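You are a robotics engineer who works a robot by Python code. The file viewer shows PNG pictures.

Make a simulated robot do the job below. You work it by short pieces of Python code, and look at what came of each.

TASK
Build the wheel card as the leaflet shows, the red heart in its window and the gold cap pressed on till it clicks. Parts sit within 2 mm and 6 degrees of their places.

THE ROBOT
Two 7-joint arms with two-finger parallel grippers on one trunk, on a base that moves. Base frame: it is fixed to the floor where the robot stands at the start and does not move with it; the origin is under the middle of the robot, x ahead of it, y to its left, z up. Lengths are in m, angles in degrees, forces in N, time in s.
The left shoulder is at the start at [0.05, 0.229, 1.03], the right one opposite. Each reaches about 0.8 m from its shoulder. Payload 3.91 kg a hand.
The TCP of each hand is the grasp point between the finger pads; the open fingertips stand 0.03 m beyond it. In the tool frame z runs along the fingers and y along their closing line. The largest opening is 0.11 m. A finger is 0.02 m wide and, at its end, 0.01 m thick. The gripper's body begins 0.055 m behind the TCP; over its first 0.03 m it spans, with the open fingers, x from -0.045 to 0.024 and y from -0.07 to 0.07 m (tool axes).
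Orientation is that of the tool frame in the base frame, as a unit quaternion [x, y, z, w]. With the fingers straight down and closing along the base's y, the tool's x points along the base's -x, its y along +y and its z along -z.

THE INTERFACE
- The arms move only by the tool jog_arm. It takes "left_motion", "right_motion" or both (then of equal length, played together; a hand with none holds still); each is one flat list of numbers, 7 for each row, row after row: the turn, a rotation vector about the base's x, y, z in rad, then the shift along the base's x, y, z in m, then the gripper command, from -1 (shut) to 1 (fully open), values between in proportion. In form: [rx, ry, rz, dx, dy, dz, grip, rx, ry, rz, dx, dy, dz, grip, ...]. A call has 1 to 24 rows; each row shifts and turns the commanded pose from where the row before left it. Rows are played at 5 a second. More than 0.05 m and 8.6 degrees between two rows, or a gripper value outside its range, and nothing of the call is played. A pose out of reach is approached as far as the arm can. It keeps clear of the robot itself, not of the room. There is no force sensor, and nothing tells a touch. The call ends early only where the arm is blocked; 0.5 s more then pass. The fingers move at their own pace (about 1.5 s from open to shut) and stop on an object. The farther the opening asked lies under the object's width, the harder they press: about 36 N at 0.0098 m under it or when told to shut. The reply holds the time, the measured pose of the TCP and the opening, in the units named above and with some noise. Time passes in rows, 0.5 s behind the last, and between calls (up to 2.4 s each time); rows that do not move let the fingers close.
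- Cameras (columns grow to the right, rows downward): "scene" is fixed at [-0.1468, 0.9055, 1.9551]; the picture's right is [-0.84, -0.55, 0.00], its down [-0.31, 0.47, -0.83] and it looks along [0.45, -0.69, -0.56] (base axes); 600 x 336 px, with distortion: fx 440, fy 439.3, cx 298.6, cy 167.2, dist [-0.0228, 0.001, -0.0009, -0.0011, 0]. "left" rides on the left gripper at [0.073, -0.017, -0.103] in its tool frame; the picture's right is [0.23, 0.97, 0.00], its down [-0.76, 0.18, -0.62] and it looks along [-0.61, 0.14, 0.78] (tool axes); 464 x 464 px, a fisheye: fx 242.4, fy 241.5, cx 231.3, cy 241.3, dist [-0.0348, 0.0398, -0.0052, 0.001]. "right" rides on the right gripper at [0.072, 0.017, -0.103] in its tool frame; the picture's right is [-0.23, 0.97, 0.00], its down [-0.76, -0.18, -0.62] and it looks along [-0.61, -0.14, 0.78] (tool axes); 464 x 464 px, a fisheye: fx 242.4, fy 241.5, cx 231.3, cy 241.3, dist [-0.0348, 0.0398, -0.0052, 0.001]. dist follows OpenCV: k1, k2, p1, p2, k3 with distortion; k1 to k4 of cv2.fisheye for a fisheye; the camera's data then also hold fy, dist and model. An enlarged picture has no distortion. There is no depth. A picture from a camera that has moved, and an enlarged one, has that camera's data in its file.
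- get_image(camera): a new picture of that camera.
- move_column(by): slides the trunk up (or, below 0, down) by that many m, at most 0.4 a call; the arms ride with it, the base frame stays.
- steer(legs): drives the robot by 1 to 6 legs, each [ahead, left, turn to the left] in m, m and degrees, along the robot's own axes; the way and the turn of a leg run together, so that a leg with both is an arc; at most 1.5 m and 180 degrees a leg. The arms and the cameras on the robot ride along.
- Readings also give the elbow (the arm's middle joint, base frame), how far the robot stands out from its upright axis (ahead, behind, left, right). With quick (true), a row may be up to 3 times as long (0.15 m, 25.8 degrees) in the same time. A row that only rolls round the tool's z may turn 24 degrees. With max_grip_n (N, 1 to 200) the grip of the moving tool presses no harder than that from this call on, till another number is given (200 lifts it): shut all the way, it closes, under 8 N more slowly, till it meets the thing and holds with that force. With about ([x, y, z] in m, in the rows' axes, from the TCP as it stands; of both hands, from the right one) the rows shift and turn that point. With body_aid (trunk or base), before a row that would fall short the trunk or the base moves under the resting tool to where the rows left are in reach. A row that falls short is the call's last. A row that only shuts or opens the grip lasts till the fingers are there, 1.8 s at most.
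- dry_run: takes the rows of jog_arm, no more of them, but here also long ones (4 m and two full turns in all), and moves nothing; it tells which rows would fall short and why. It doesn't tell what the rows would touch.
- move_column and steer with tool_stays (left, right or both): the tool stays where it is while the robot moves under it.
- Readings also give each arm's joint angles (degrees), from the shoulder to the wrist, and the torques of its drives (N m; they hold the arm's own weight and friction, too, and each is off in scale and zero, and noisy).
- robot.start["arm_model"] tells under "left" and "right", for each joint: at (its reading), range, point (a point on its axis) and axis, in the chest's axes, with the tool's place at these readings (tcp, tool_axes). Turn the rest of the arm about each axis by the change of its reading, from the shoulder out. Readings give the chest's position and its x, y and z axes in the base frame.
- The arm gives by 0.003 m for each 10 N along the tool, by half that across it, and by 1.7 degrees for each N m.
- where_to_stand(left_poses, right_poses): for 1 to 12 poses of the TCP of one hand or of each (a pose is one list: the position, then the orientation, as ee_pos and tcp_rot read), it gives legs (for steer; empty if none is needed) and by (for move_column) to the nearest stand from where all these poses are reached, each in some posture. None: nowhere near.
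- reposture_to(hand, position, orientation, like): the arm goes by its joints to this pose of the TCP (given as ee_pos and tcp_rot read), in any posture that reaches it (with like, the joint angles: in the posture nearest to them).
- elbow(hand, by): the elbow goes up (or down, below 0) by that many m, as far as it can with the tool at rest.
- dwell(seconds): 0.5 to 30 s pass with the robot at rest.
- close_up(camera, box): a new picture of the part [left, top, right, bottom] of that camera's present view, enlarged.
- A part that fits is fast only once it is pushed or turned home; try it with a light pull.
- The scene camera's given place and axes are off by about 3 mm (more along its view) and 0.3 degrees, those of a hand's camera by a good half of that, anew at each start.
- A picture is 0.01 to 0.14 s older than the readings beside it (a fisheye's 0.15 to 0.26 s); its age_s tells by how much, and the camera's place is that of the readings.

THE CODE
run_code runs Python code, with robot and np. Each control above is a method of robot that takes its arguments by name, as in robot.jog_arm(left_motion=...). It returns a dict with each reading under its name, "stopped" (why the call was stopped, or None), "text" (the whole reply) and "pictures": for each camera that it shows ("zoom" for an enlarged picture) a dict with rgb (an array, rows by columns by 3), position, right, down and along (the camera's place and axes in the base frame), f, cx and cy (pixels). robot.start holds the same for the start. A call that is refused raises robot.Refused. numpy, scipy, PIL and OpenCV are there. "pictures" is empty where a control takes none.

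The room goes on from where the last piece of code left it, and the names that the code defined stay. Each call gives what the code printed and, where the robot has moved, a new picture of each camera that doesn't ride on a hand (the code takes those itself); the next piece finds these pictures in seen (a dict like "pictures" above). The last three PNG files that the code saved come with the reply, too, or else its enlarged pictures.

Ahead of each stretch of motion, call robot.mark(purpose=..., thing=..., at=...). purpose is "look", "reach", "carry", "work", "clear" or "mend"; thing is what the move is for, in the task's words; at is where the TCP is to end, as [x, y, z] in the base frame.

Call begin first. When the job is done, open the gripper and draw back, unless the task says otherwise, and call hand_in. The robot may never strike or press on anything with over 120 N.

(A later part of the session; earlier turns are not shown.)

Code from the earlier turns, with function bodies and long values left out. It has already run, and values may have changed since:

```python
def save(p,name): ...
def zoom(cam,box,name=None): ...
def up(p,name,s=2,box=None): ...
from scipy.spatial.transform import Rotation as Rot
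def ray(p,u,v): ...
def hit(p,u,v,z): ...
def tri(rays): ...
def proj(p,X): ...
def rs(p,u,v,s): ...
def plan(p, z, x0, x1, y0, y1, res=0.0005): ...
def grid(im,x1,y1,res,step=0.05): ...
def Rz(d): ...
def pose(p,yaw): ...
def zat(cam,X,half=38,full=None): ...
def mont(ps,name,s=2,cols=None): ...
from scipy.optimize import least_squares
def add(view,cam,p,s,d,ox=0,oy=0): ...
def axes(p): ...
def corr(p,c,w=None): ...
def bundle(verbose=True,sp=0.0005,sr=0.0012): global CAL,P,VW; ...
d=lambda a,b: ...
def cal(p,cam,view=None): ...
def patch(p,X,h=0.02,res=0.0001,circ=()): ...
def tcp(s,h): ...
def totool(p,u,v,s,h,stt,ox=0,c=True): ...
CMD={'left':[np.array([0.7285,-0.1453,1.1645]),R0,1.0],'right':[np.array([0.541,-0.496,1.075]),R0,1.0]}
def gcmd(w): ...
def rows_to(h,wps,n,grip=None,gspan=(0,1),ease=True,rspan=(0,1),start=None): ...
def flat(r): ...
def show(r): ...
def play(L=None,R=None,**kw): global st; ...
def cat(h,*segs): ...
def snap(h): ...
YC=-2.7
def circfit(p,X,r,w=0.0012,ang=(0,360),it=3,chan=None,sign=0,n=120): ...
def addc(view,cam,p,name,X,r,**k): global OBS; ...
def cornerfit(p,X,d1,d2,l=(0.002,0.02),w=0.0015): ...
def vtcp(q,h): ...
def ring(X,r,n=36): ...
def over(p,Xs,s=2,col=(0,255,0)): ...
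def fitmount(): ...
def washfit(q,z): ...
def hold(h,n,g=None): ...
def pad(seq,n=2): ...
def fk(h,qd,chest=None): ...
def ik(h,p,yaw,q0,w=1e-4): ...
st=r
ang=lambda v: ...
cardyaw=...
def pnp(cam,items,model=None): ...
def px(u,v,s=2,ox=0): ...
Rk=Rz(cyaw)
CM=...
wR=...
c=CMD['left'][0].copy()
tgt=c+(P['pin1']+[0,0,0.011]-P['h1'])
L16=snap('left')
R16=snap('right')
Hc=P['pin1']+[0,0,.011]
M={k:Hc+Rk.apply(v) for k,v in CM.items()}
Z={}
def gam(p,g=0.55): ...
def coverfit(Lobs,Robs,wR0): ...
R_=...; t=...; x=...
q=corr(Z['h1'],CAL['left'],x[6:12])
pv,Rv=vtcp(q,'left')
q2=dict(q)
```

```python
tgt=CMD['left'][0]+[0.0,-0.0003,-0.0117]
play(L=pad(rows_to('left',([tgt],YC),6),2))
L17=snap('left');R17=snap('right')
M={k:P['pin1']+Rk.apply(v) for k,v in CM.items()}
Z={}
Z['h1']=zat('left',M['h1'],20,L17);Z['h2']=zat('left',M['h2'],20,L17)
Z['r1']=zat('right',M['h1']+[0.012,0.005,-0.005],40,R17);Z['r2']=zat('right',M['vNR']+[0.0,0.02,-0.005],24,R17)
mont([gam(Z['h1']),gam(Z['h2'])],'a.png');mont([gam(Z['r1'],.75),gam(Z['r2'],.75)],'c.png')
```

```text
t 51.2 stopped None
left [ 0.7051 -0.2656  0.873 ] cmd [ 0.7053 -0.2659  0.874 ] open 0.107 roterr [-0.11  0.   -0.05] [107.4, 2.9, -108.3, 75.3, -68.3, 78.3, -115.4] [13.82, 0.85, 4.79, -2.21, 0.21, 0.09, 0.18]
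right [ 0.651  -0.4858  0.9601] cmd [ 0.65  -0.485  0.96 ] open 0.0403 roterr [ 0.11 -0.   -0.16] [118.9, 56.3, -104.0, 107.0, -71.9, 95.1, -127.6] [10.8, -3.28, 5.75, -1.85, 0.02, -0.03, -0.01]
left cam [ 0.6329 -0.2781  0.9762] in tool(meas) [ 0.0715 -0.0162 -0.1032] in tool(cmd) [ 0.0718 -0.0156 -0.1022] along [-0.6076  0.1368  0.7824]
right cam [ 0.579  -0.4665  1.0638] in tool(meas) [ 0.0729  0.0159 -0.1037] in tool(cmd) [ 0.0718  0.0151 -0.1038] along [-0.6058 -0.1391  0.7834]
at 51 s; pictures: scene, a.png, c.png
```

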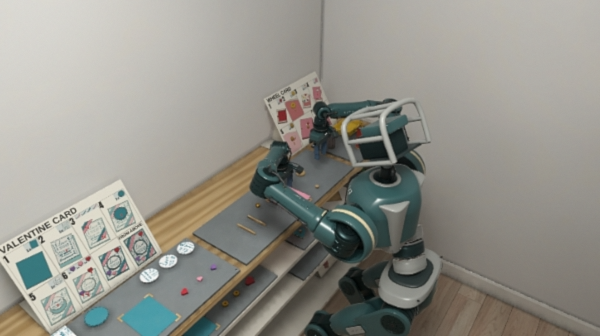

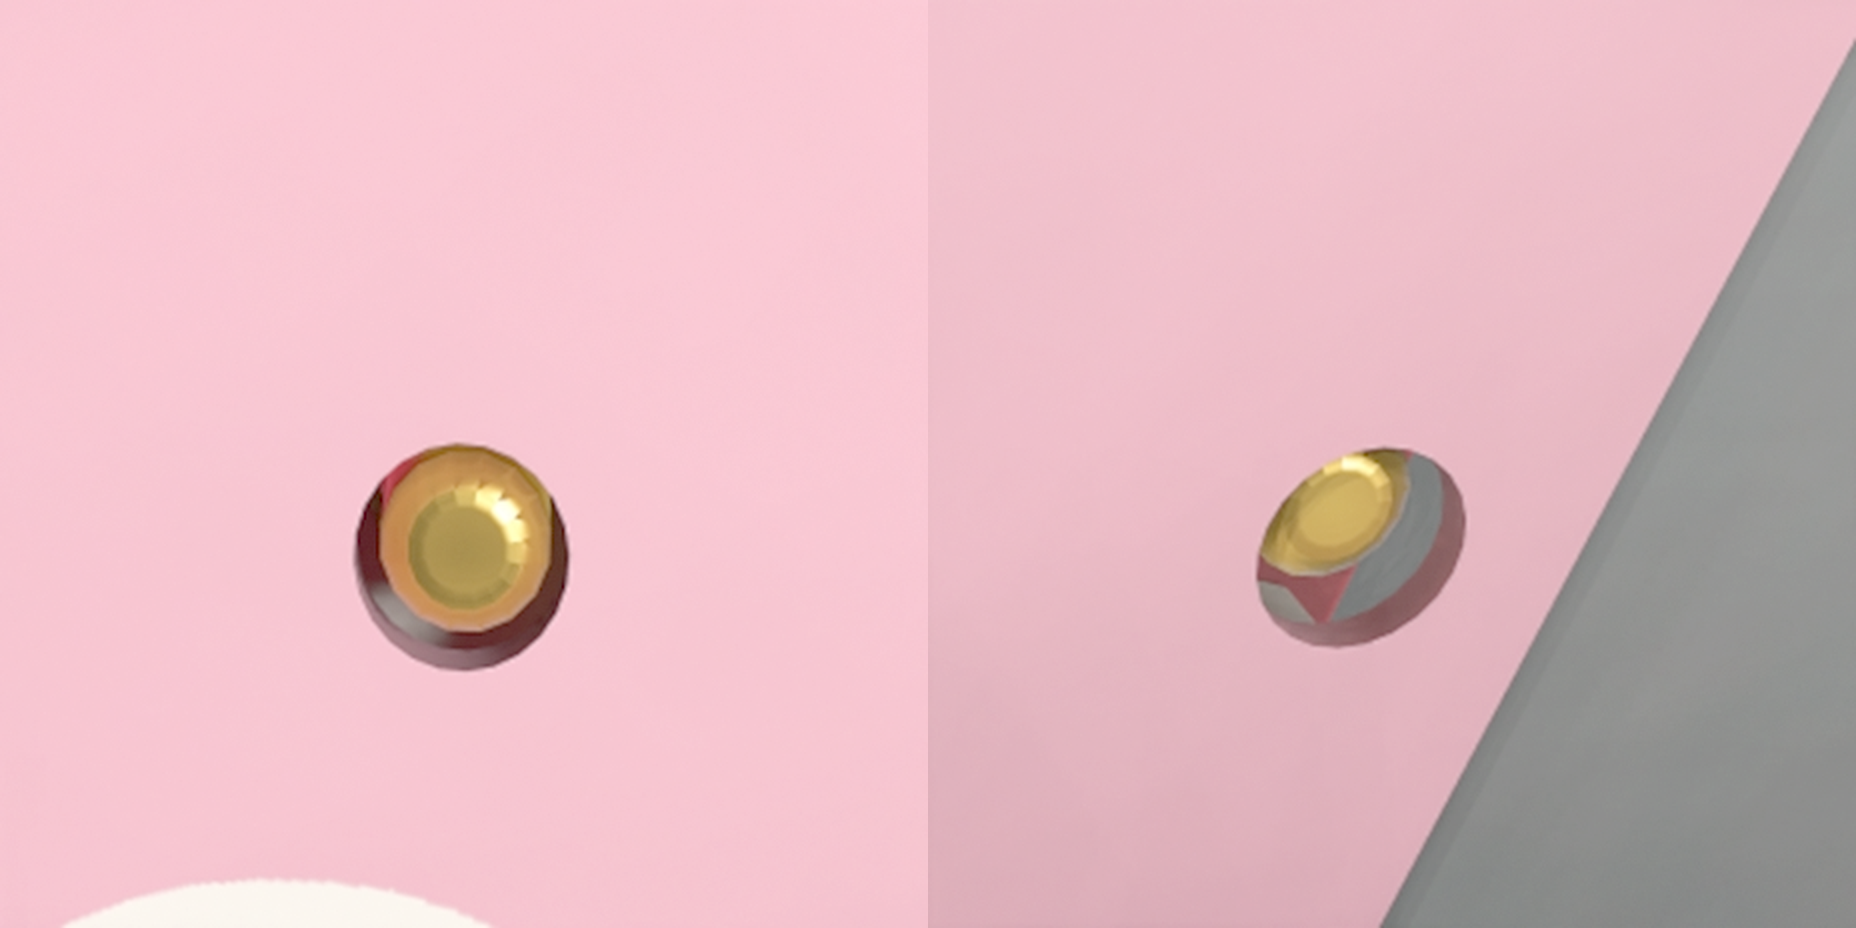

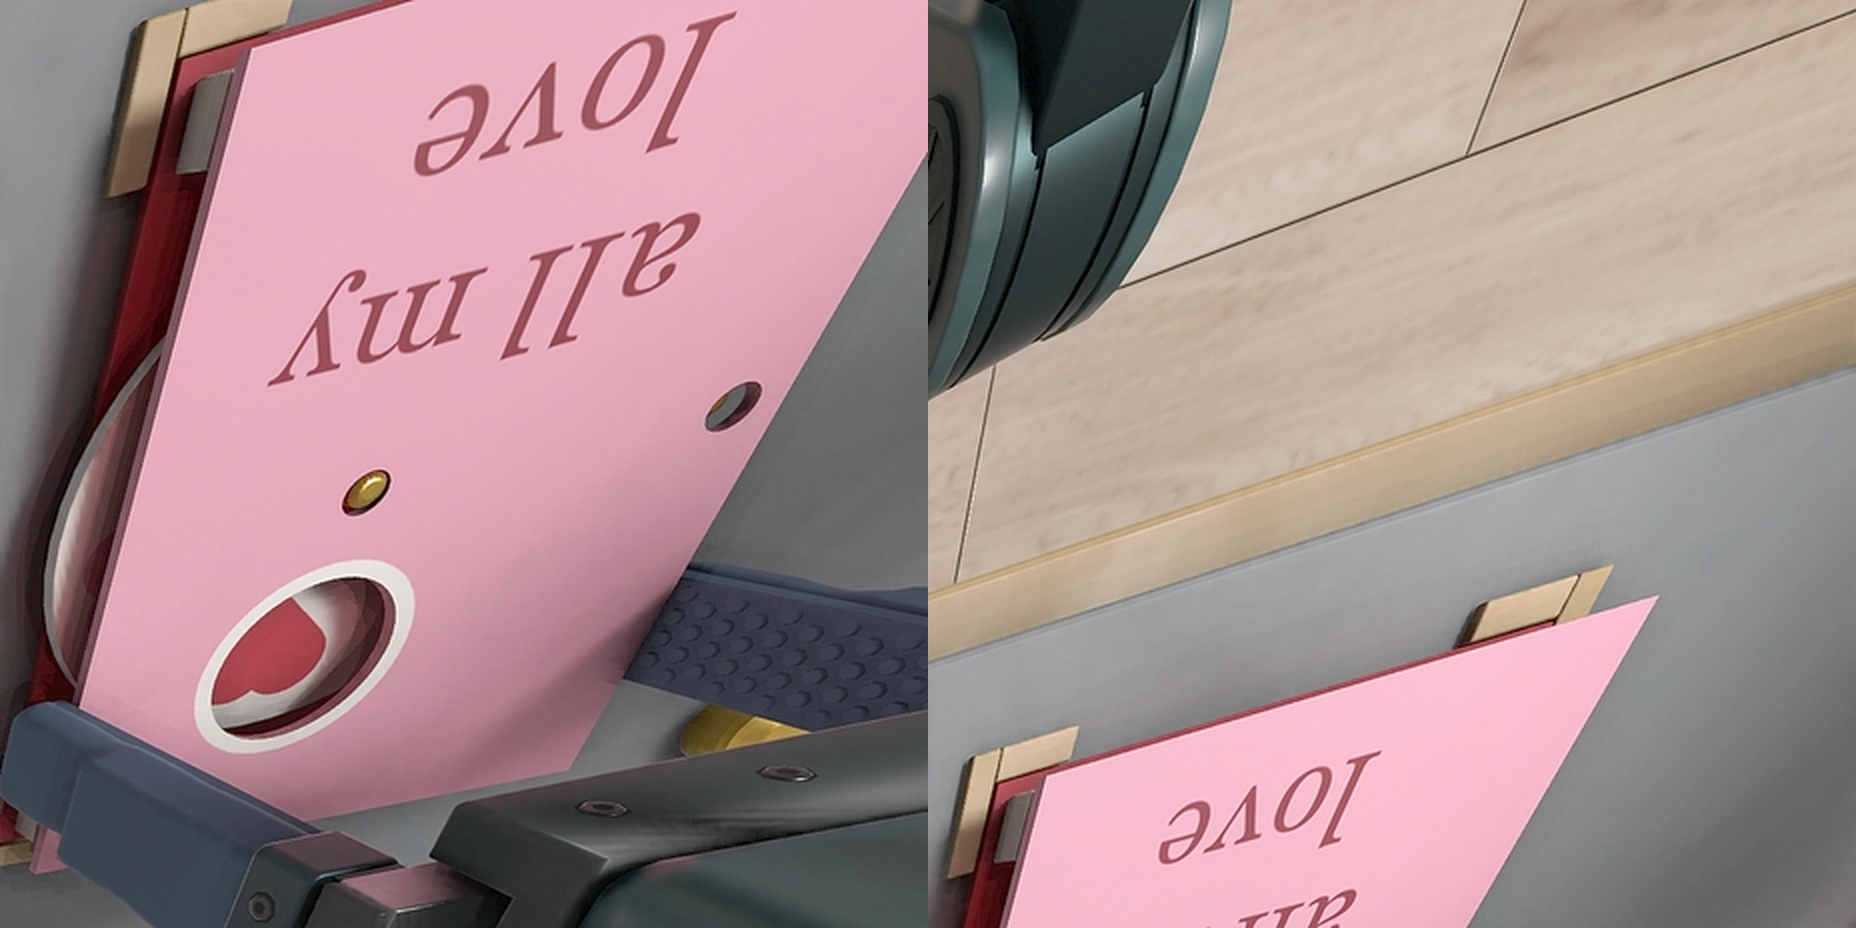

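```python
t,R_,x=coverfit([(Z['h1'],2,dict(h1=(462,557),pin1=(465,550)),0),(Z['h2'],2,dict(h2=(1361.5,547),pin2=(1339,513)),928)],
 [(Z['r1'],2,dict(h1=(366,493),h2=(733,406),vFL=(571,770),vFR=(40,874),vNR=(251,48)),0),(Z['r2'],2,dict(vNR=(1046,773),vNL=(1660,595),cNR=(995,784),jNL=(1613,565)),928)],wR)
```

```text
res [-0.6 -0.3  0.6  0.4  0.3  1.7 -0.3 -2.3  1.1 -1.4  0.2 -1.3 -0.1 -2.
 -0.9 -1.   0.4  0.3  0.3  2.2 -3.2 -0.2  1.2  1.4 -0.4 -1.6]
left corr [-0.1827 -0.3506  0.0819] [-0.0366  0.0281  0.0157]
h1-pin1 [ 0.313  -0.1472 -0.368 ] h2-pin2 [ 0.3801 -0.0274  3.3835] rot [ 0.0327 -0.2359  0.0695]
at 51 s; pictures: none, as the robot has not moved
```

```python
tgt=CMD['left'][0]+[-0.0003,0.0001,-0.005]
play(L=pad(rows_to('left',([tgt],YC),4),2))
L18=snap('left');R18=snap('right')
M={k:P['pin1']+[0,0,-.0053]+Rk.apply(v) for k,v in CM.items()}
Z={}
Z['h1']=zat('left',M['h1'],20,L18);Z['h2']=zat('left',M['h2'],20,L18)
Z['r1']=zat('right',M['h1']+[0.012,0.005,-0.005],42,R18)
mont([gam(Z['h1']),gam(Z['h2'])],'a.png');mont([over(corr(Z['r1'],CAL['right'],wR),[np.array(list(M.values()))],3)],'c.png',1)
```

```text
t 52.5 stopped None
left [ 0.7057 -0.2656  0.8688] cmd [ 0.705  -0.2658  0.869 ] open 0.107 roterr [-0.11  0.   -0.05] [107.0, 2.8, -108.5, 75.5, -68.7, 77.7, -115.1] [13.44, -0.04, 4.87, -2.18, 0.25, 0.12, 0.16]
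right [ 0.651  -0.4858  0.9601] cmd [ 0.65  -0.485  0.96 ] open 0.0403 roterr [ 0.11 -0.   -0.16] [118.9, 56.3, -104.0, 107.0, -71.9, 95.1, -127.6] [10.78, -3.26, 5.77, -1.84, 0.02, -0.03, 0.0]
left cam [ 0.6321 -0.2785  0.9719] in tool(meas) [ 0.0729 -0.0166 -0.1031] in tool(cmd) [ 0.0723 -0.0162 -0.1029] along [-0.6085  0.1375  0.7815]
right cam [ 0.579  -0.4665  1.0638] in tool(meas) [ 0.0729  0.0159 -0.1037] in tool(cmd) [ 0.0718  0.0151 -0.1038] along [-0.6059 -0.1391  0.7833]
at 53 s; pictures: scene, a.png, c.png
```

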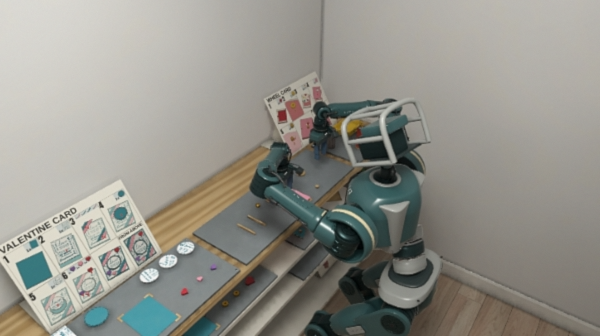

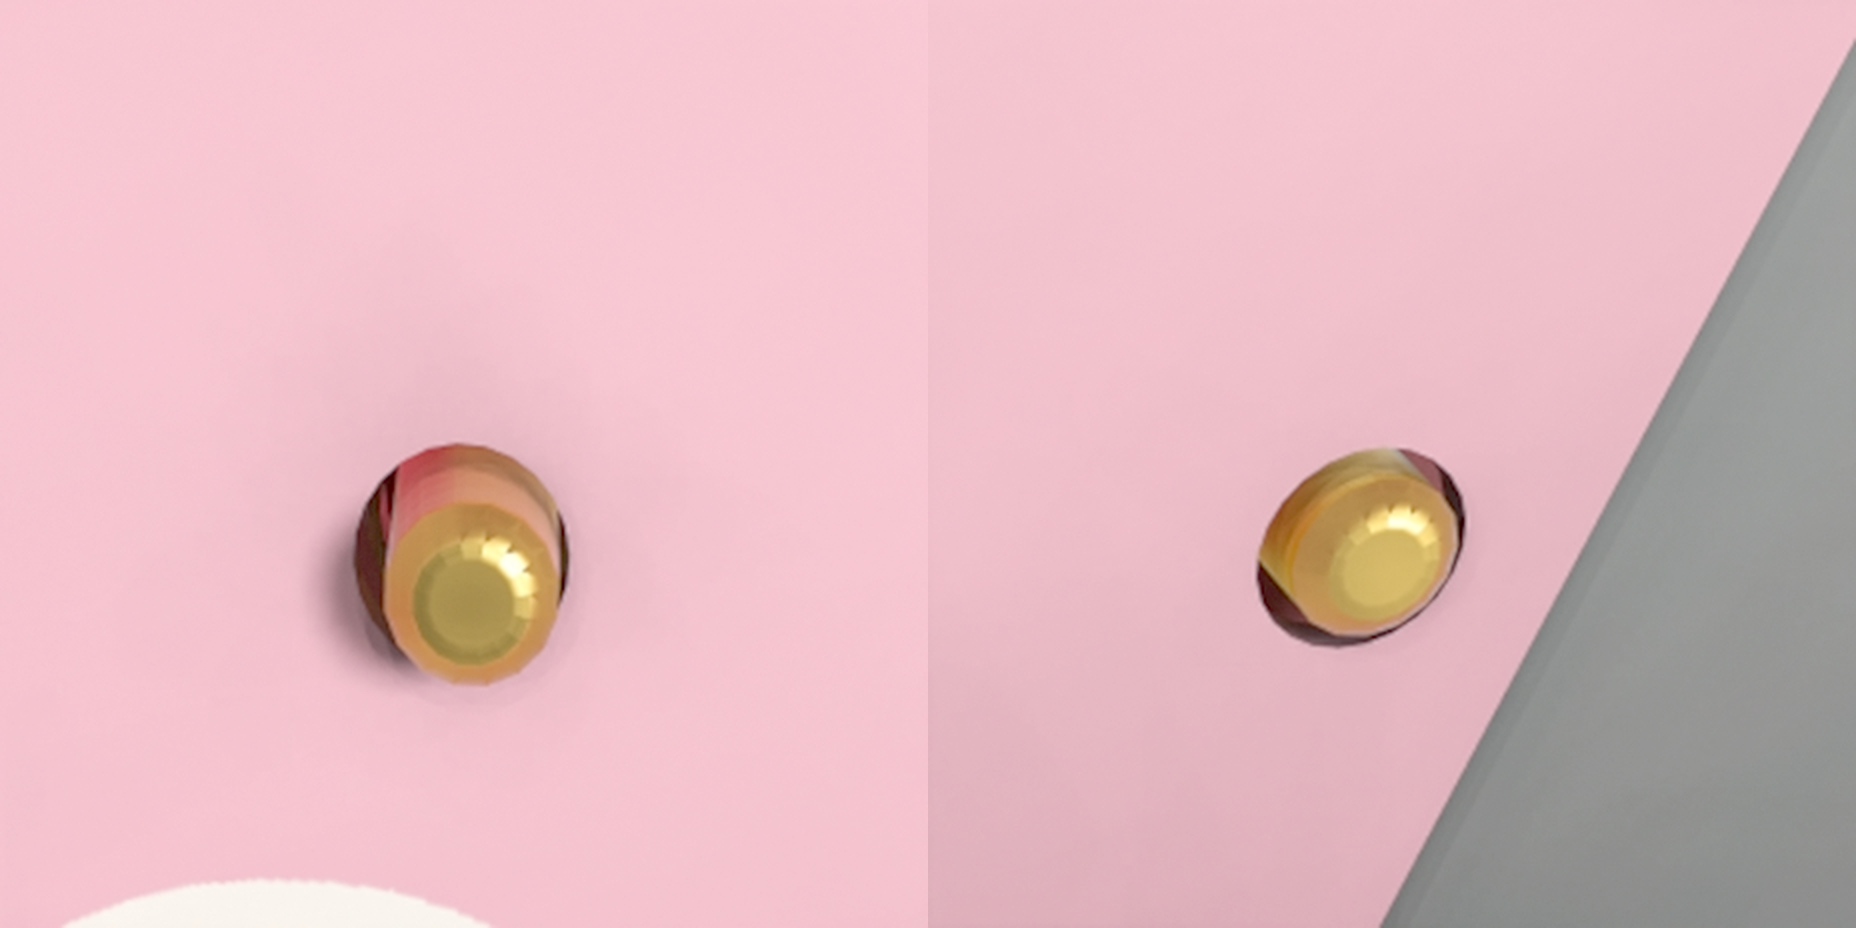

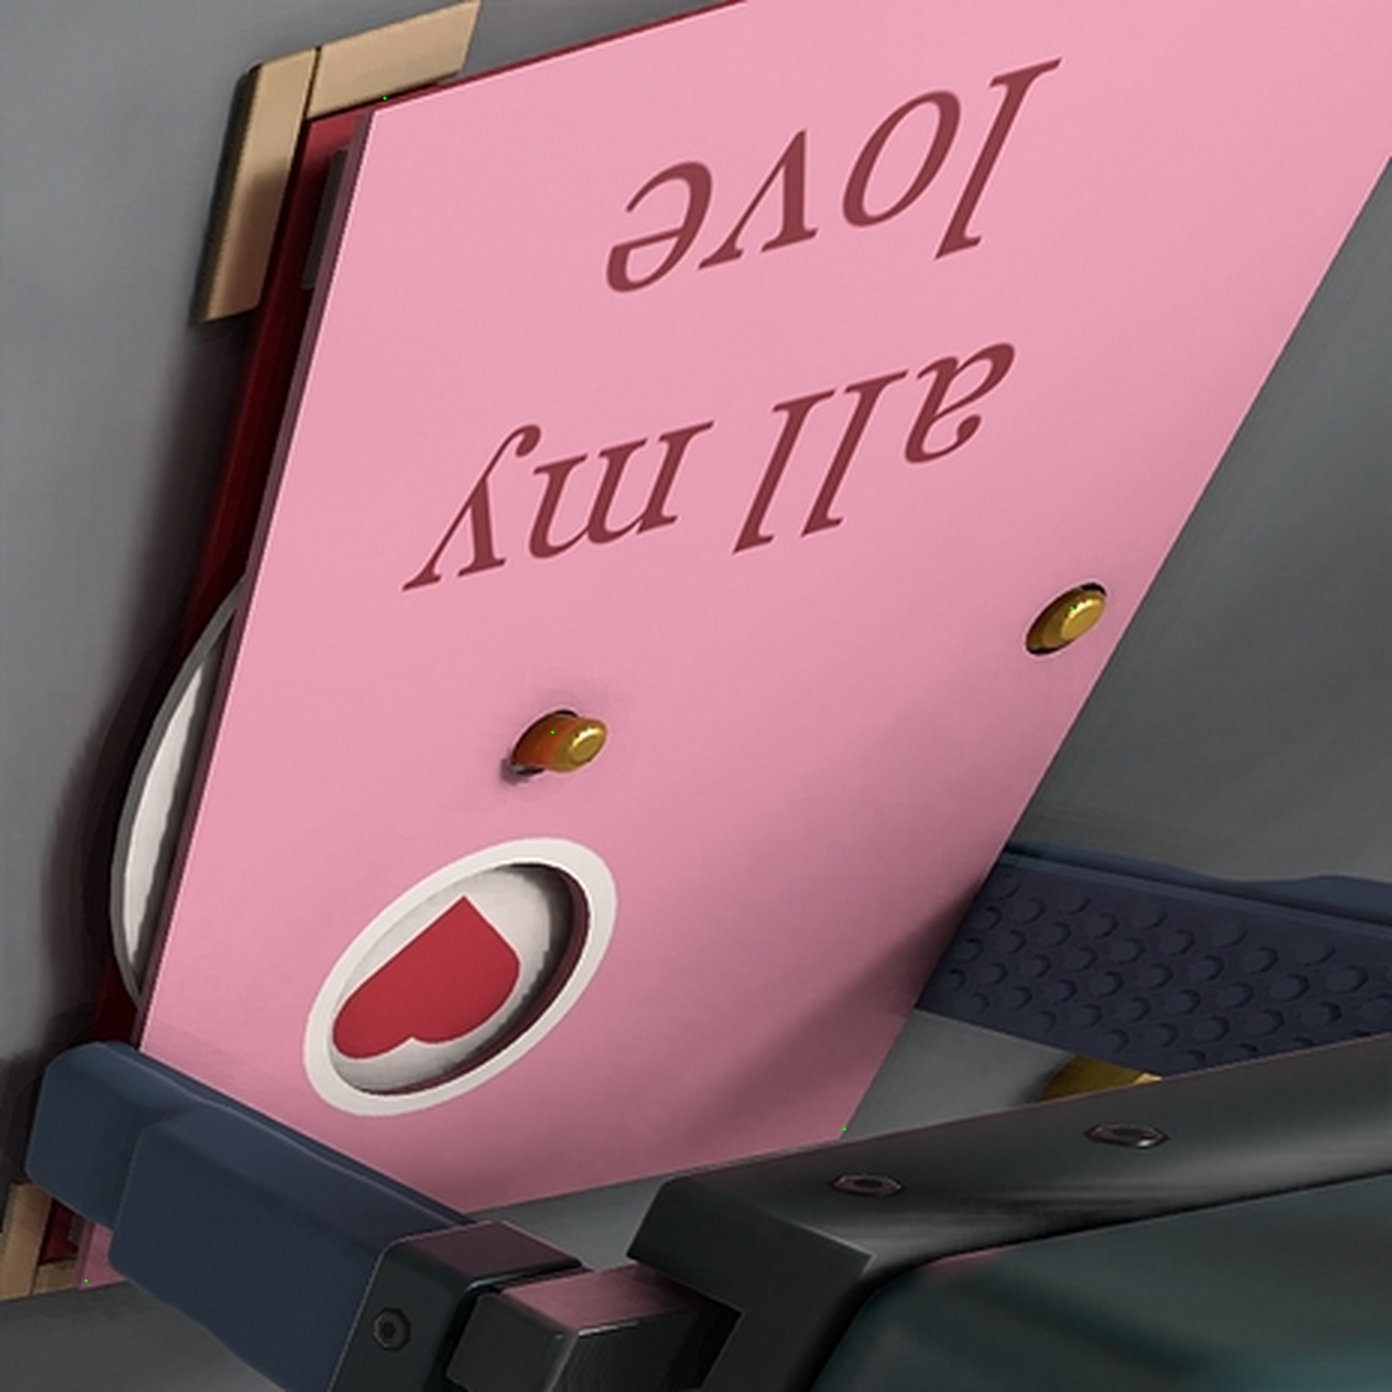

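```python
c=CMD['left'][0].copy()
robot.mark(purpose='clear',thing='pink cover',at=list(map(float,c+[0,0,0.02])))
play(L=hold('left',1,1.0))
play(L=rows_to('left',([c+[0,0,0.014]],YC),3,ease=False))
c=CMD['left'][0].copy()
tgt=np.r_[P['cap'][:2],0.887]+[0.0005,-0.0003,0]
robot.mark(purpose='reach',thing='gold cap',at=[float(tgt[0]),float(tgt[1]),0.863])
play(L=pad(rows_to('left',([c+[0,0,0.035],[tgt[0],tgt[1],0.925],tgt],YC),10,grip=gcmd(0.036),gspan=(0.15,0.85)),3))
L19=snap('left');R19=snap('right')
up(L19,'a.png',2)
Z={}
Z['cap']=zat('left',P['cap']-[0,0,.004],28,L19);Z['rcap']=zat('right',P['cap'],12,R19);Z['r']=zat('right',M['h1']+[0.012,0.005,-0.005],46,R19)
Z['lc']=zat('left',M['h2']+[0.02,-0.01,0],60,L19)
Z19=Z
mont([Z['cap'],Z['rcap']],'b.png');mont([Z['lc'],Z['r']],'c.png')
```

```text
t 53.1 stopped None
left [ 0.7056 -0.2656  0.8687] cmd [ 0.705  -0.2658  0.869 ] open 0.1099 roterr [-0.11  0.   -0.05] [107.0, 2.8, -108.5, 75.5, -68.7, 77.8, -115.1] [13.7, 0.12, 4.77, -2.21, 0.24, 0.1, 0.18]
right [ 0.651  -0.4858  0.9601] cmd [ 0.65  -0.485  0.96 ] open 0.0403 roterr [ 0.11 -0.   -0.16] [118.9, 56.3, -104.0, 107.0, -71.9, 95.1, -127.6] [10.82, -3.26, 5.77, -1.86, 0.02, -0.02, 0.0]
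t 54.2 stopped None
left [ 0.7038 -0.2661  0.8837] cmd [ 0.705  -0.2658  0.883 ] open 0.1099 roterr [-0.11  0.   -0.05] [108.1, 3.0, -107.6, 75.2, -67.9, 79.2, -115.4] [13.52, 0.04, 4.75, -2.56, 0.24, 0.14, 0.14]
right [ 0.651  -0.4858  0.9601] cmd [ 0.65  -0.485  0.96 ] open 0.0403 roterr [ 0.11 -0.   -0.16] [118.9, 56.3, -104.0, 107.0, -71.9, 95.1, -127.6] [10.83, -3.24, 5.78, -1.87, 0.02, -0.01, -0.01]
t 57.3 stopped None
left [ 0.7471 -0.1622  0.8874] cmd [ 0.7481 -0.1622  0.887 ] open 0.0361 roterr [-0.01 -0.23 -0.05] [108.1, 16.5, -109.3, 77.2, -69.8, 80.6, -126.6] [14.15, -0.72, 5.11, -2.15, 0.29, 0.18, 0.13]
right [ 0.6511 -0.4858  0.9601] cmd [ 0.65  -0.485  0.96 ] open 0.0403 roterr [ 0.11 -0.   -0.16] [118.8, 56.3, -104.0, 107.0, -71.9, 95.1, -127.6] [10.83, -3.49, 5.74, -1.87, 0.03, -0.01, -0.01]
left cam [ 0.6748 -0.1761  0.9892] in tool(meas) [ 0.0711 -0.0173 -0.1021] in tool(cmd) [ 0.0726 -0.0174 -0.1022] along [-0.609   0.1406  0.7807]
right cam [ 0.5791 -0.4665  1.0638] in tool(meas) [ 0.0729  0.0159 -0.1037] in tool(cmd) [ 0.0717  0.0151 -0.1038] along [-0.6058 -0.1391  0.7834]
at 57 s; pictures: scene, a.png, b.png, c.png
```

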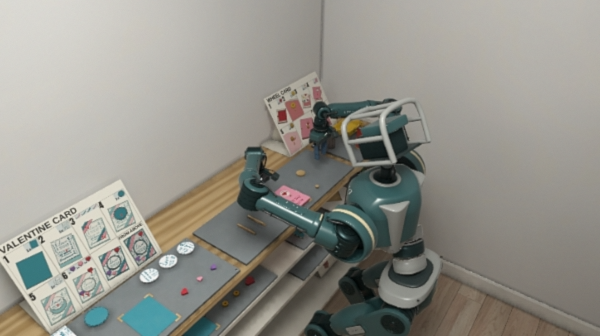

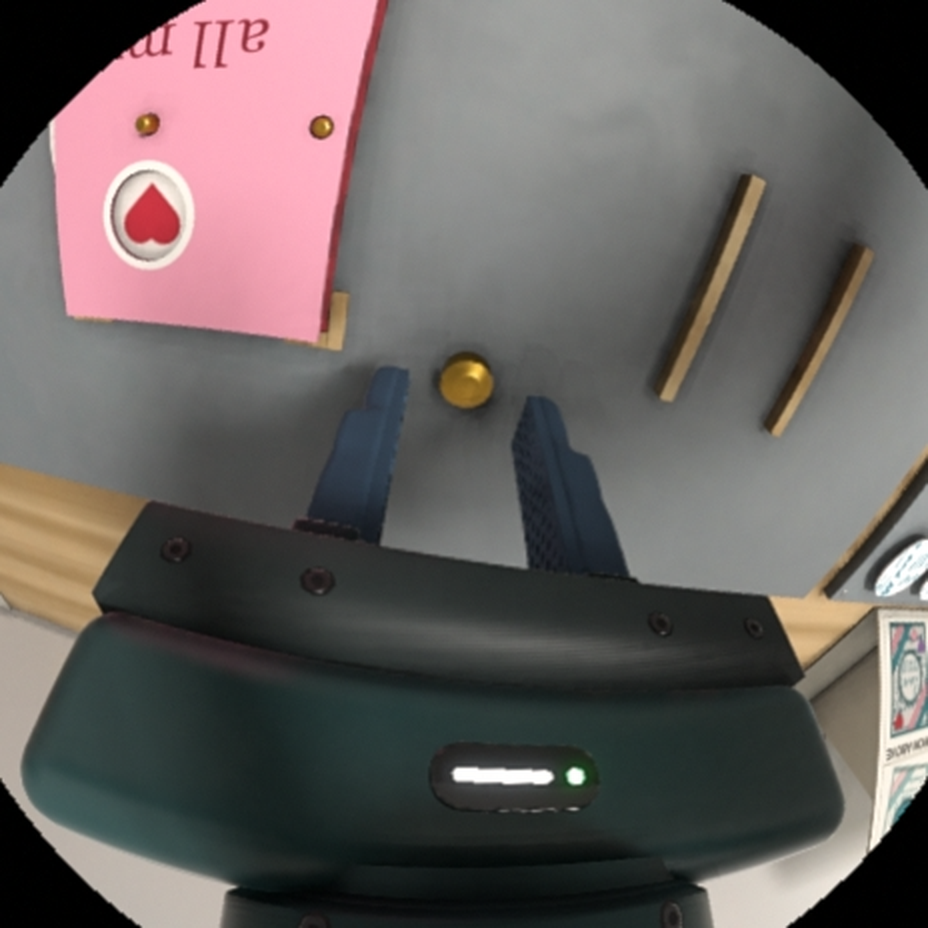

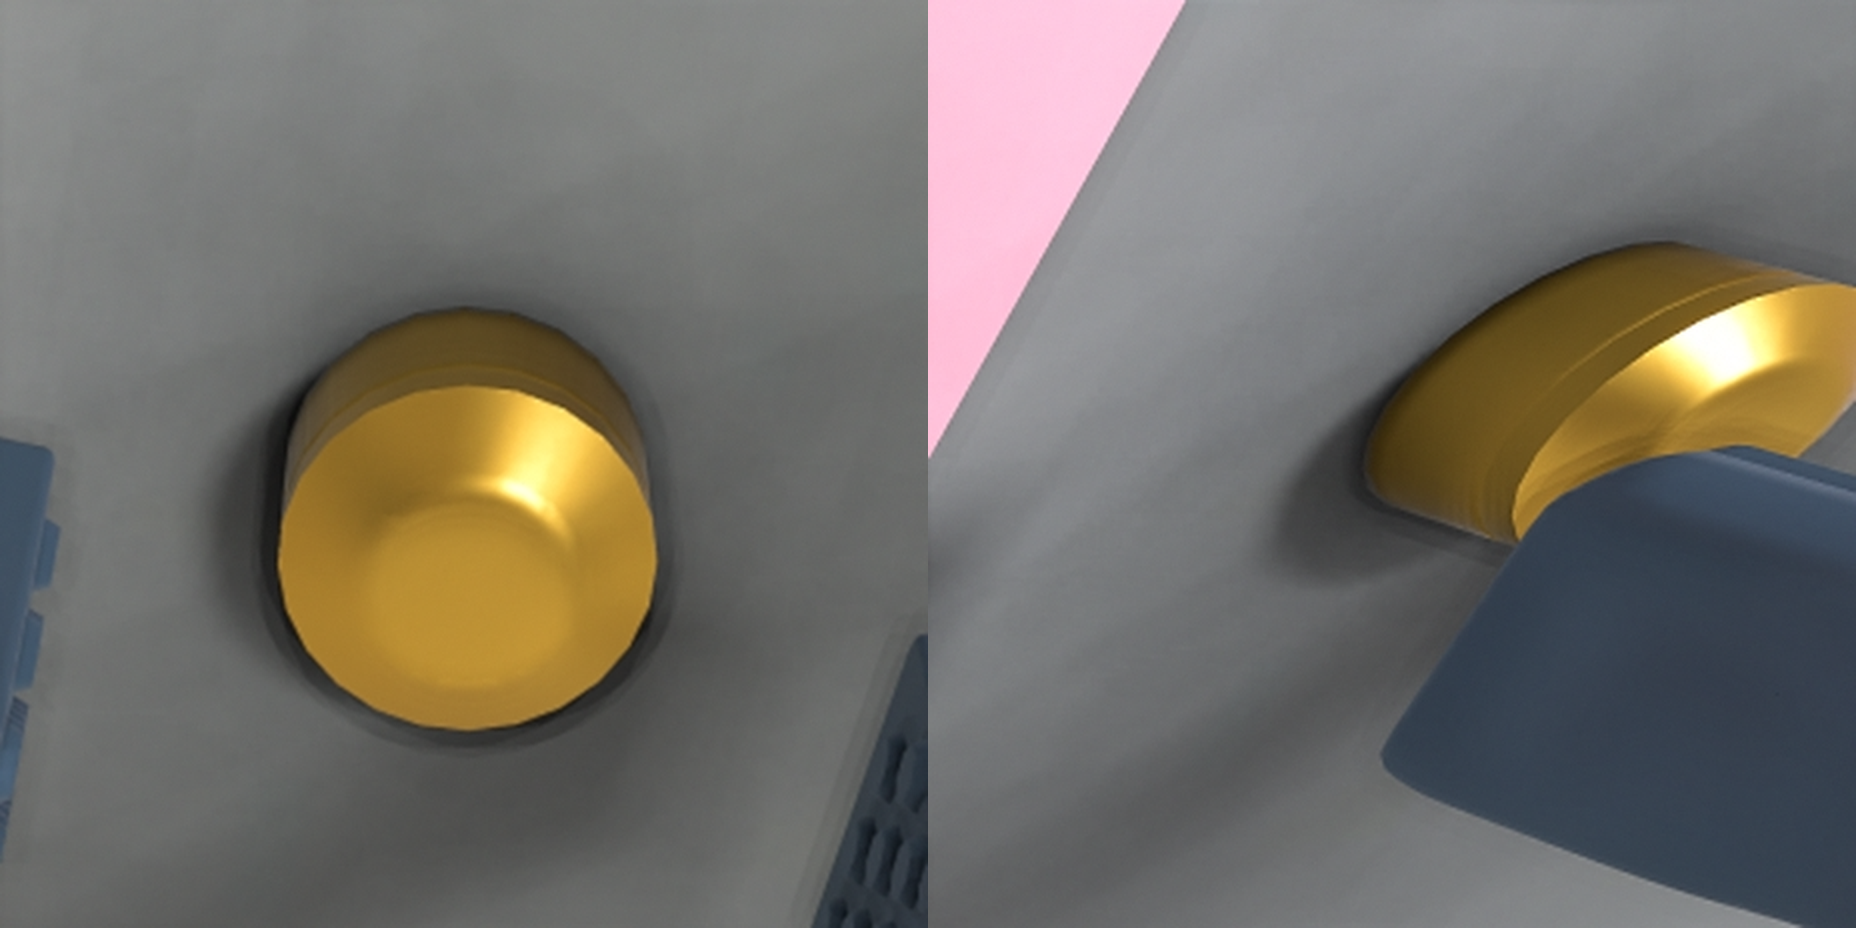

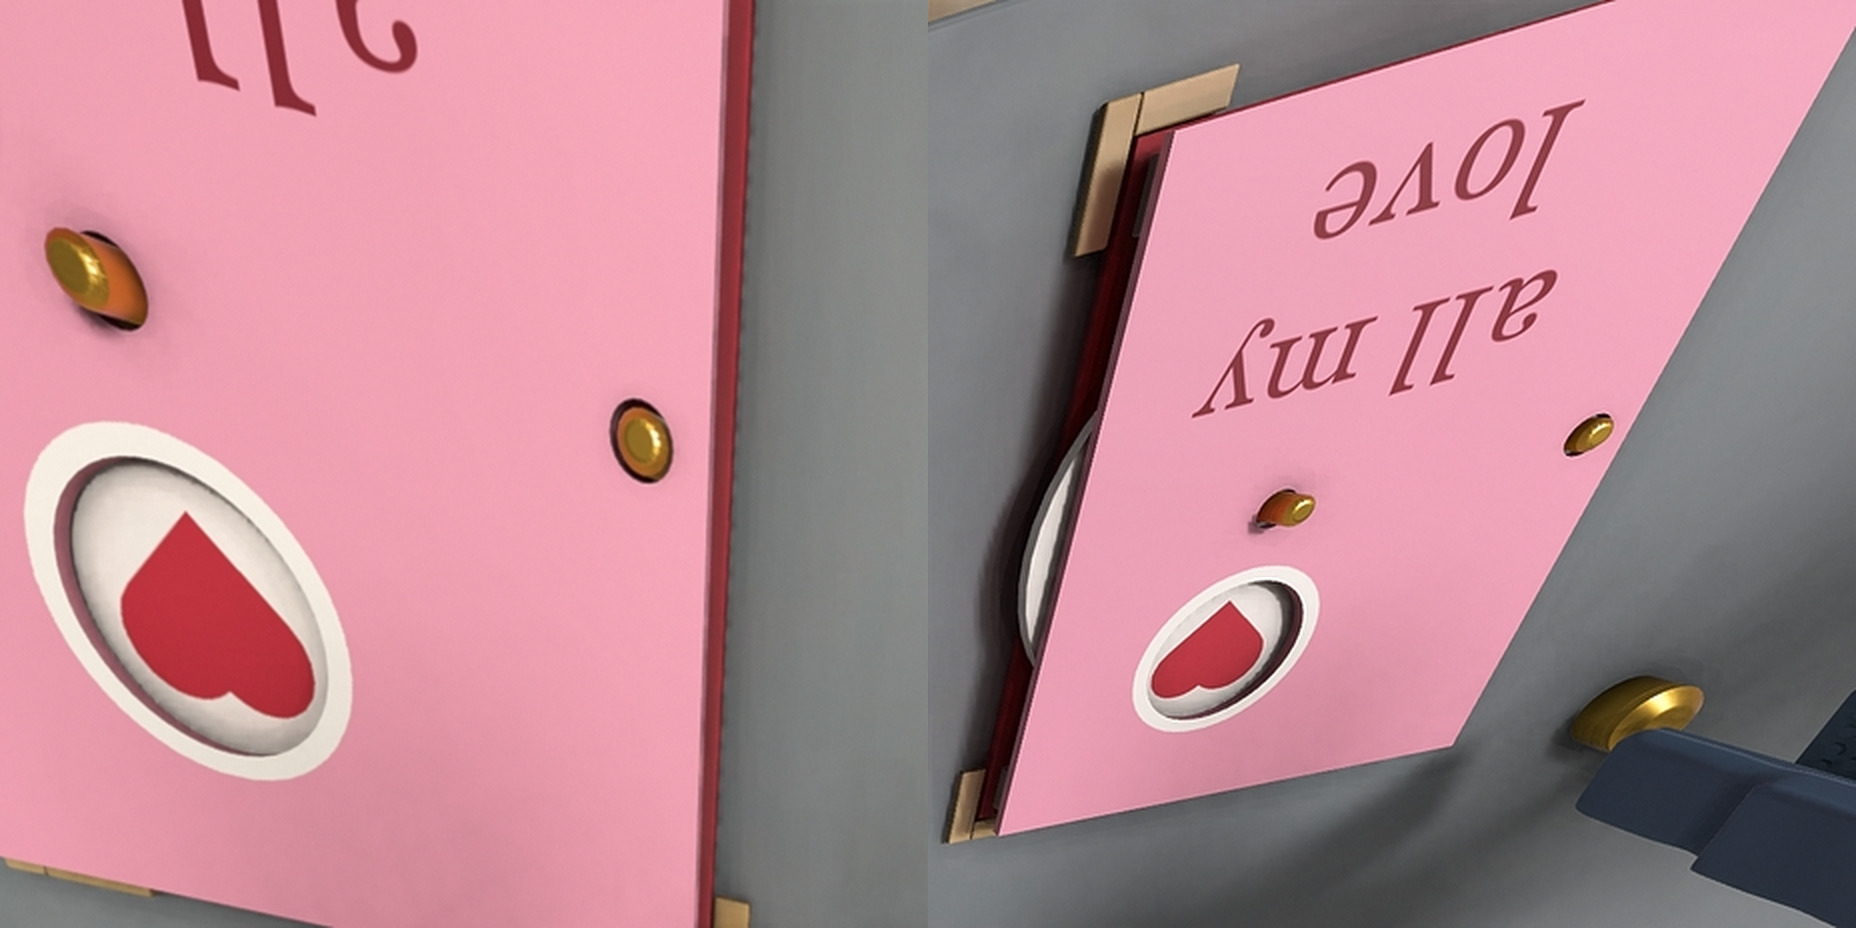

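```python
M={k:P['pin1']+[0,0,-.0053]+Rk.apply(v) for k,v in CM.items()};MM={**P,**M}
wR=pnp('right',[(Z['r'],2,dict(pin1=(1302,508),pin2=(1597,433),vNR=(1176,130),vFR=(1002,835),vFL=(1452,745),cNR=(1137,136),h2=(1588.5,435)),928)],MM)
wl=pnp('left',[(Z['lc'],2,dict(pin1=(69,264),pin2=(641,440),h2=(641.5,441)),0)],MM)
q=corr(Z['cap'],CAL['left'],wl)
for zc in (0.838,0.839,0.840,0.841):
    X0=hit(q,*px(468,562),zc)
    Xc,rr,e=circfit(q,X0,.009,w=0.0005,chan=[-1,-1,0],it=2)
    a=hit(q,*px(468,386),zc);o,dd=ray(q,*px(468,307));print(zc,Xc,rr,e,'height',zc-(o+dd*(a[0]-o[0])/dd[0])[2])
pv,Rv=vtcp(q,'left');print(pv)
qr=corr(Z['rcap'],CAL['right'],wR);ims=[]
for zc in (0.838,0.839,0.840):
    Xc,rr,e=circfit(q,hit(q,*px(468,562),zc),.009,w=0.0005,chan=[-1,-1,0],it=2)
    ims.append(over(qr,[ring(Xc,.009),ring(Xc-[0,0,.009],.009)],2)[150:650,350:928])
mont(ims,'a.png',1)
```

```text
pnp [ 0.8488 -0.355  -0.1995] [-0.0845 -0.1586 -0.0315] res [-0.8  1.4  0.   0.4  1.8 -0.6 -0.4 -0.5  0.7 -0.5 -1.2  1.9  0.1 -0.7]
pnp [-0.3058 -0.1331 -0.2419] [0.0212 0.0447 0.0644] res [ 0.2  0.3 -1.5 -1.1  0.8  0.2]
0.838 [ 0.7475 -0.1613  0.838 ] 0.008965895157844982 0.017886858382054616 height 0.00900826731804616
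0.839 [ 0.747  -0.1614  0.839 ] 0.008906669308436432 0.017815141071897238 height 0.008948166314000416
0.84 [ 0.7465 -0.1615  0.84  ] 0.008846872150726248 0.017572127066494032 height 0.008888065309954674
0.841 [ 0.746  -0.1616  0.841 ] 0.008787076332916395 0.01742492877097098 height 0.008827964305908598
[ 0.7472 -0.1625  0.8857]
at 57 s; pictures: a.png
```

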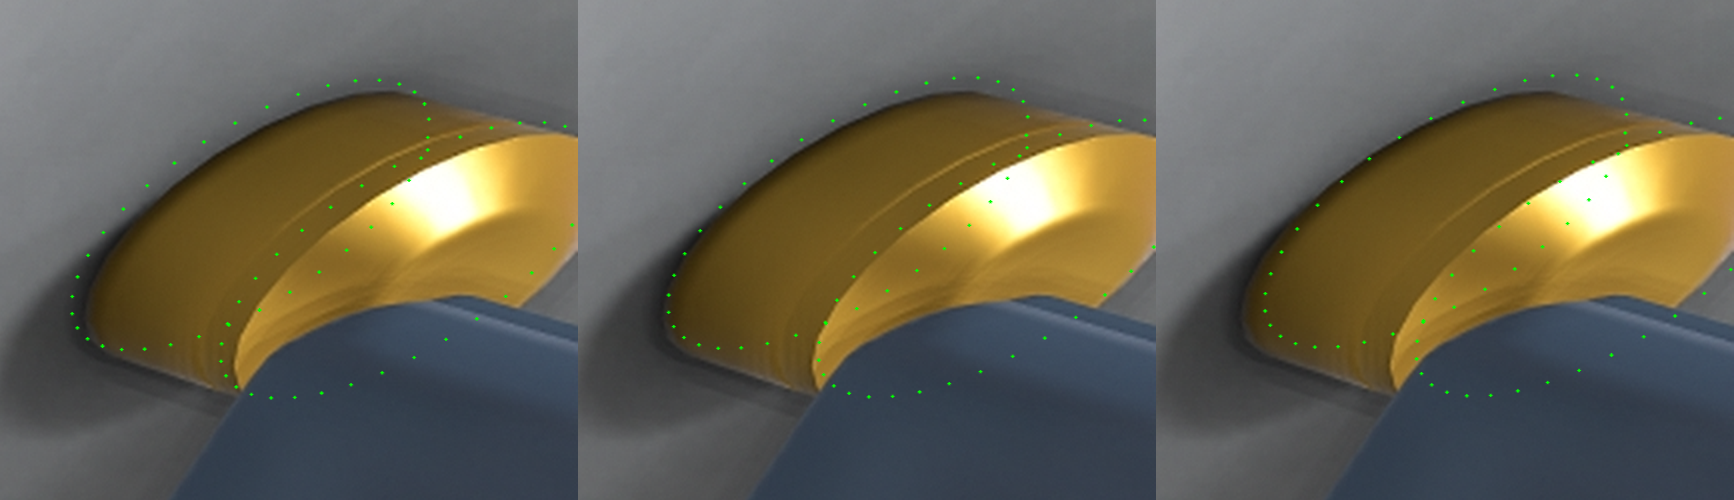

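```python
tgt=CMD['left'][0]+np.array([0.7471,-0.1614,0.8618])-pv
play(L=pad(rows_to('left',([tgt],YC),5),1))
play(L=hold('left',1,-1.0),max_grip_n=36)
L20=snap('left')
pv,Rv=vtcp(cal(L20,'left'),'left')
z=zat('left',pv+Rv.apply([0,0,.025]),30,L20);Z20=z
mont([z],'a.png')
```

```text
t 58.7 stopped None
left [ 0.7479 -0.1614  0.8634] cmd [ 0.748  -0.1611  0.8631] open 0.0361 roterr [-0.   -0.11 -0.05] [105.9, 16.7, -110.3, 77.9, -71.6, 78.4, -126.1] [13.84, -0.26, 4.81, -1.75, 0.17, -0.01, 0.17]
right [ 0.651  -0.4858  0.9601] cmd [ 0.65  -0.485  0.96 ] open 0.0403 roterr [ 0.11 -0.   -0.16] [118.8, 56.3, -104.0, 107.0, -71.9, 95.1, -127.6] [10.75, -3.15, 5.77, -1.86, 0.02, -0.02, 0.0]
t 59.4 stopped None
left [ 0.748  -0.1613  0.8632] cmd [ 0.748  -0.1611  0.8631] open 0.0169 roterr [-0.   -0.11 -0.05] [105.9, 16.7, -110.3, 77.9, -71.6, 78.4, -126.1] [14.46, -0.96, 5.09, -1.87, 0.25, 0.08, 0.17]
right [ 0.651  -0.4858  0.9601] cmd [ 0.65  -0.485  0.96 ] open 0.0403 roterr [ 0.11 -0.   -0.16] [118.8, 56.3, -104.0, 107.0, -71.9, 95.1, -127.6] [10.83, -3.24, 5.78, -1.88, 0.02, -0.02, 0.0]
left cam [ 0.6747 -0.1742  0.9669] in tool(meas) [ 0.0724 -0.0164 -0.1038] in tool(cmd) [ 0.0726 -0.0165 -0.1038] along [-0.6088  0.1406  0.7808]
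at 59 s; pictures: scene, a.png
```

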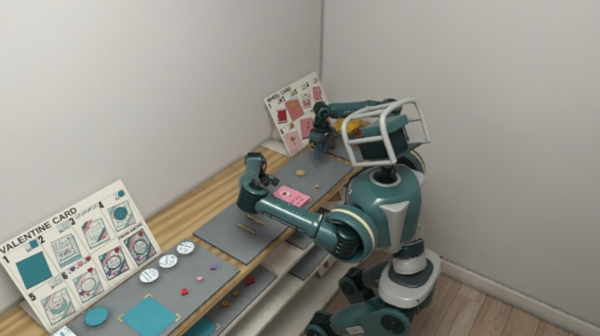

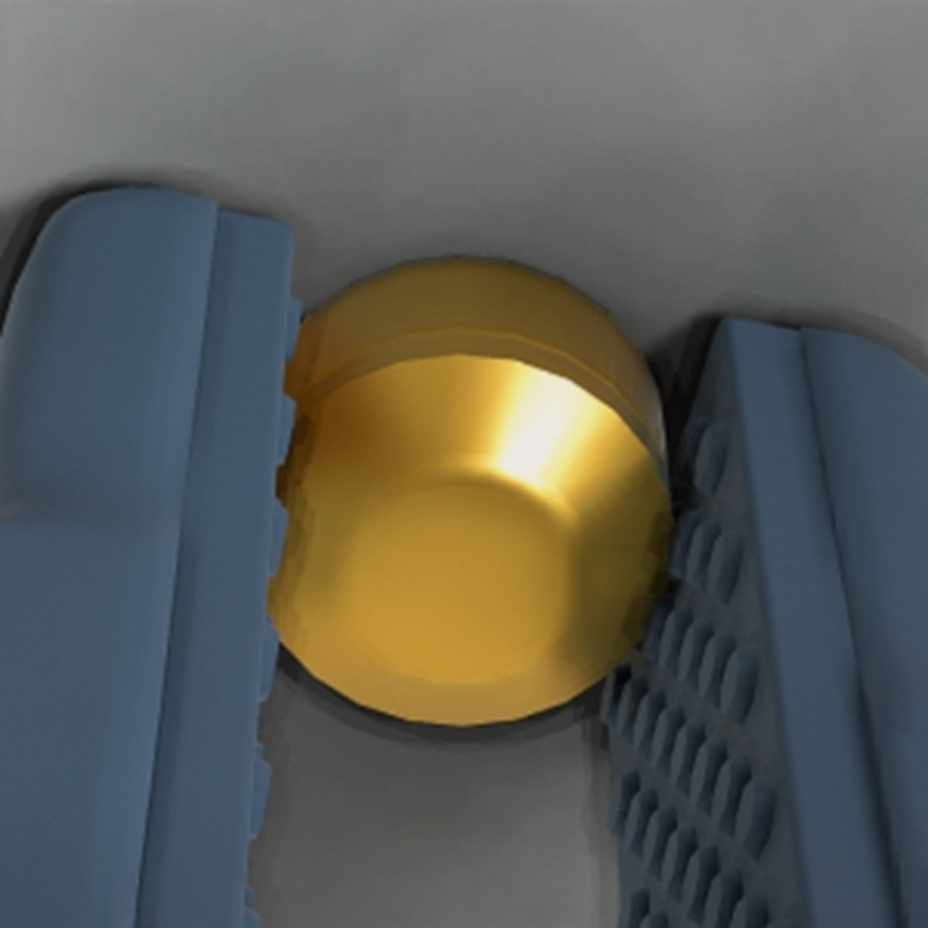

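```python
c=CMD['left'][0].copy()
tgt=c+np.r_[P['pin1'][:2]-[0.7471,-0.1614],0.848+0.028-0.8298]
robot.mark(purpose='carry',thing='gold cap',at=[float(tgt[0]),float(tgt[1]),0.877])
play(L=pad(rows_to('left',([c+[0,0,0.06],[tgt[0]+0.015,tgt[1]+0.02,0.925],tgt],YC),10),3))
L21=snap('left');R21=snap('right')
pv,Rv=vtcp(cal(L21,'left'),'left');Ct=pv+Rv.apply([0,0,.024])
Z={}
Z['cap']=zat('left',(Ct+P['pin1'])/2,36,L21);Z['h2']=zat('left',M['h2'],25,L21);Z['nr']=zat('left',M['vNR'],20,L21);Z['nl']=zat('left',M['vNL'],20,L21);Z['fl']=zat('left',M['vFL'],20,L21);Z['fr']=zat('left',M['vFR'],20,L21)
Z['r']=zat('right',(Ct+P['pin1'])/2,24,R21)
mont([Z['cap'],Z['h2']],'a.png');mont([Z[k] for k in('fr','fl','nr','nl')],'b.png',1);mont([Z['r']],'c.png',3)
```

```text
t 62.1 stopped None
left [ 0.6651 -0.2756  0.9093] cmd [ 0.6653 -0.2753  0.9093] open 0.0165 roterr [-0.   -0.11 -0.05] [111.9, 3.8, -104.9, 83.0, -66.5, 80.3, -108.5] [12.64, 1.22, 4.95, -2.32, 0.25, 0.11, 0.16]
right [ 0.651  -0.4858  0.9601] cmd [ 0.65  -0.485  0.96 ] open 0.0403 roterr [ 0.11 -0.   -0.16] [118.8, 56.3, -104.1, 107.1, -72.0, 95.0, -127.6] [10.79, -3.13, 5.78, -1.84, 0.03, -0.03, -0.01]
left cam [ 0.5926 -0.2904  1.0128] in tool(meas) [ 0.0715 -0.0183 -0.1036] in tool(cmd) [ 0.0719 -0.0185 -0.1035] along [-0.6094  0.1403  0.7804]
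right cam [ 0.579  -0.4665  1.0638] in tool(meas) [ 0.0729  0.0159 -0.1037] in tool(cmd) [ 0.0718  0.0151 -0.1038] along [-0.6059 -0.1391  0.7833]
at 62 s; pictures: scene, a.png, b.png, c.png
```

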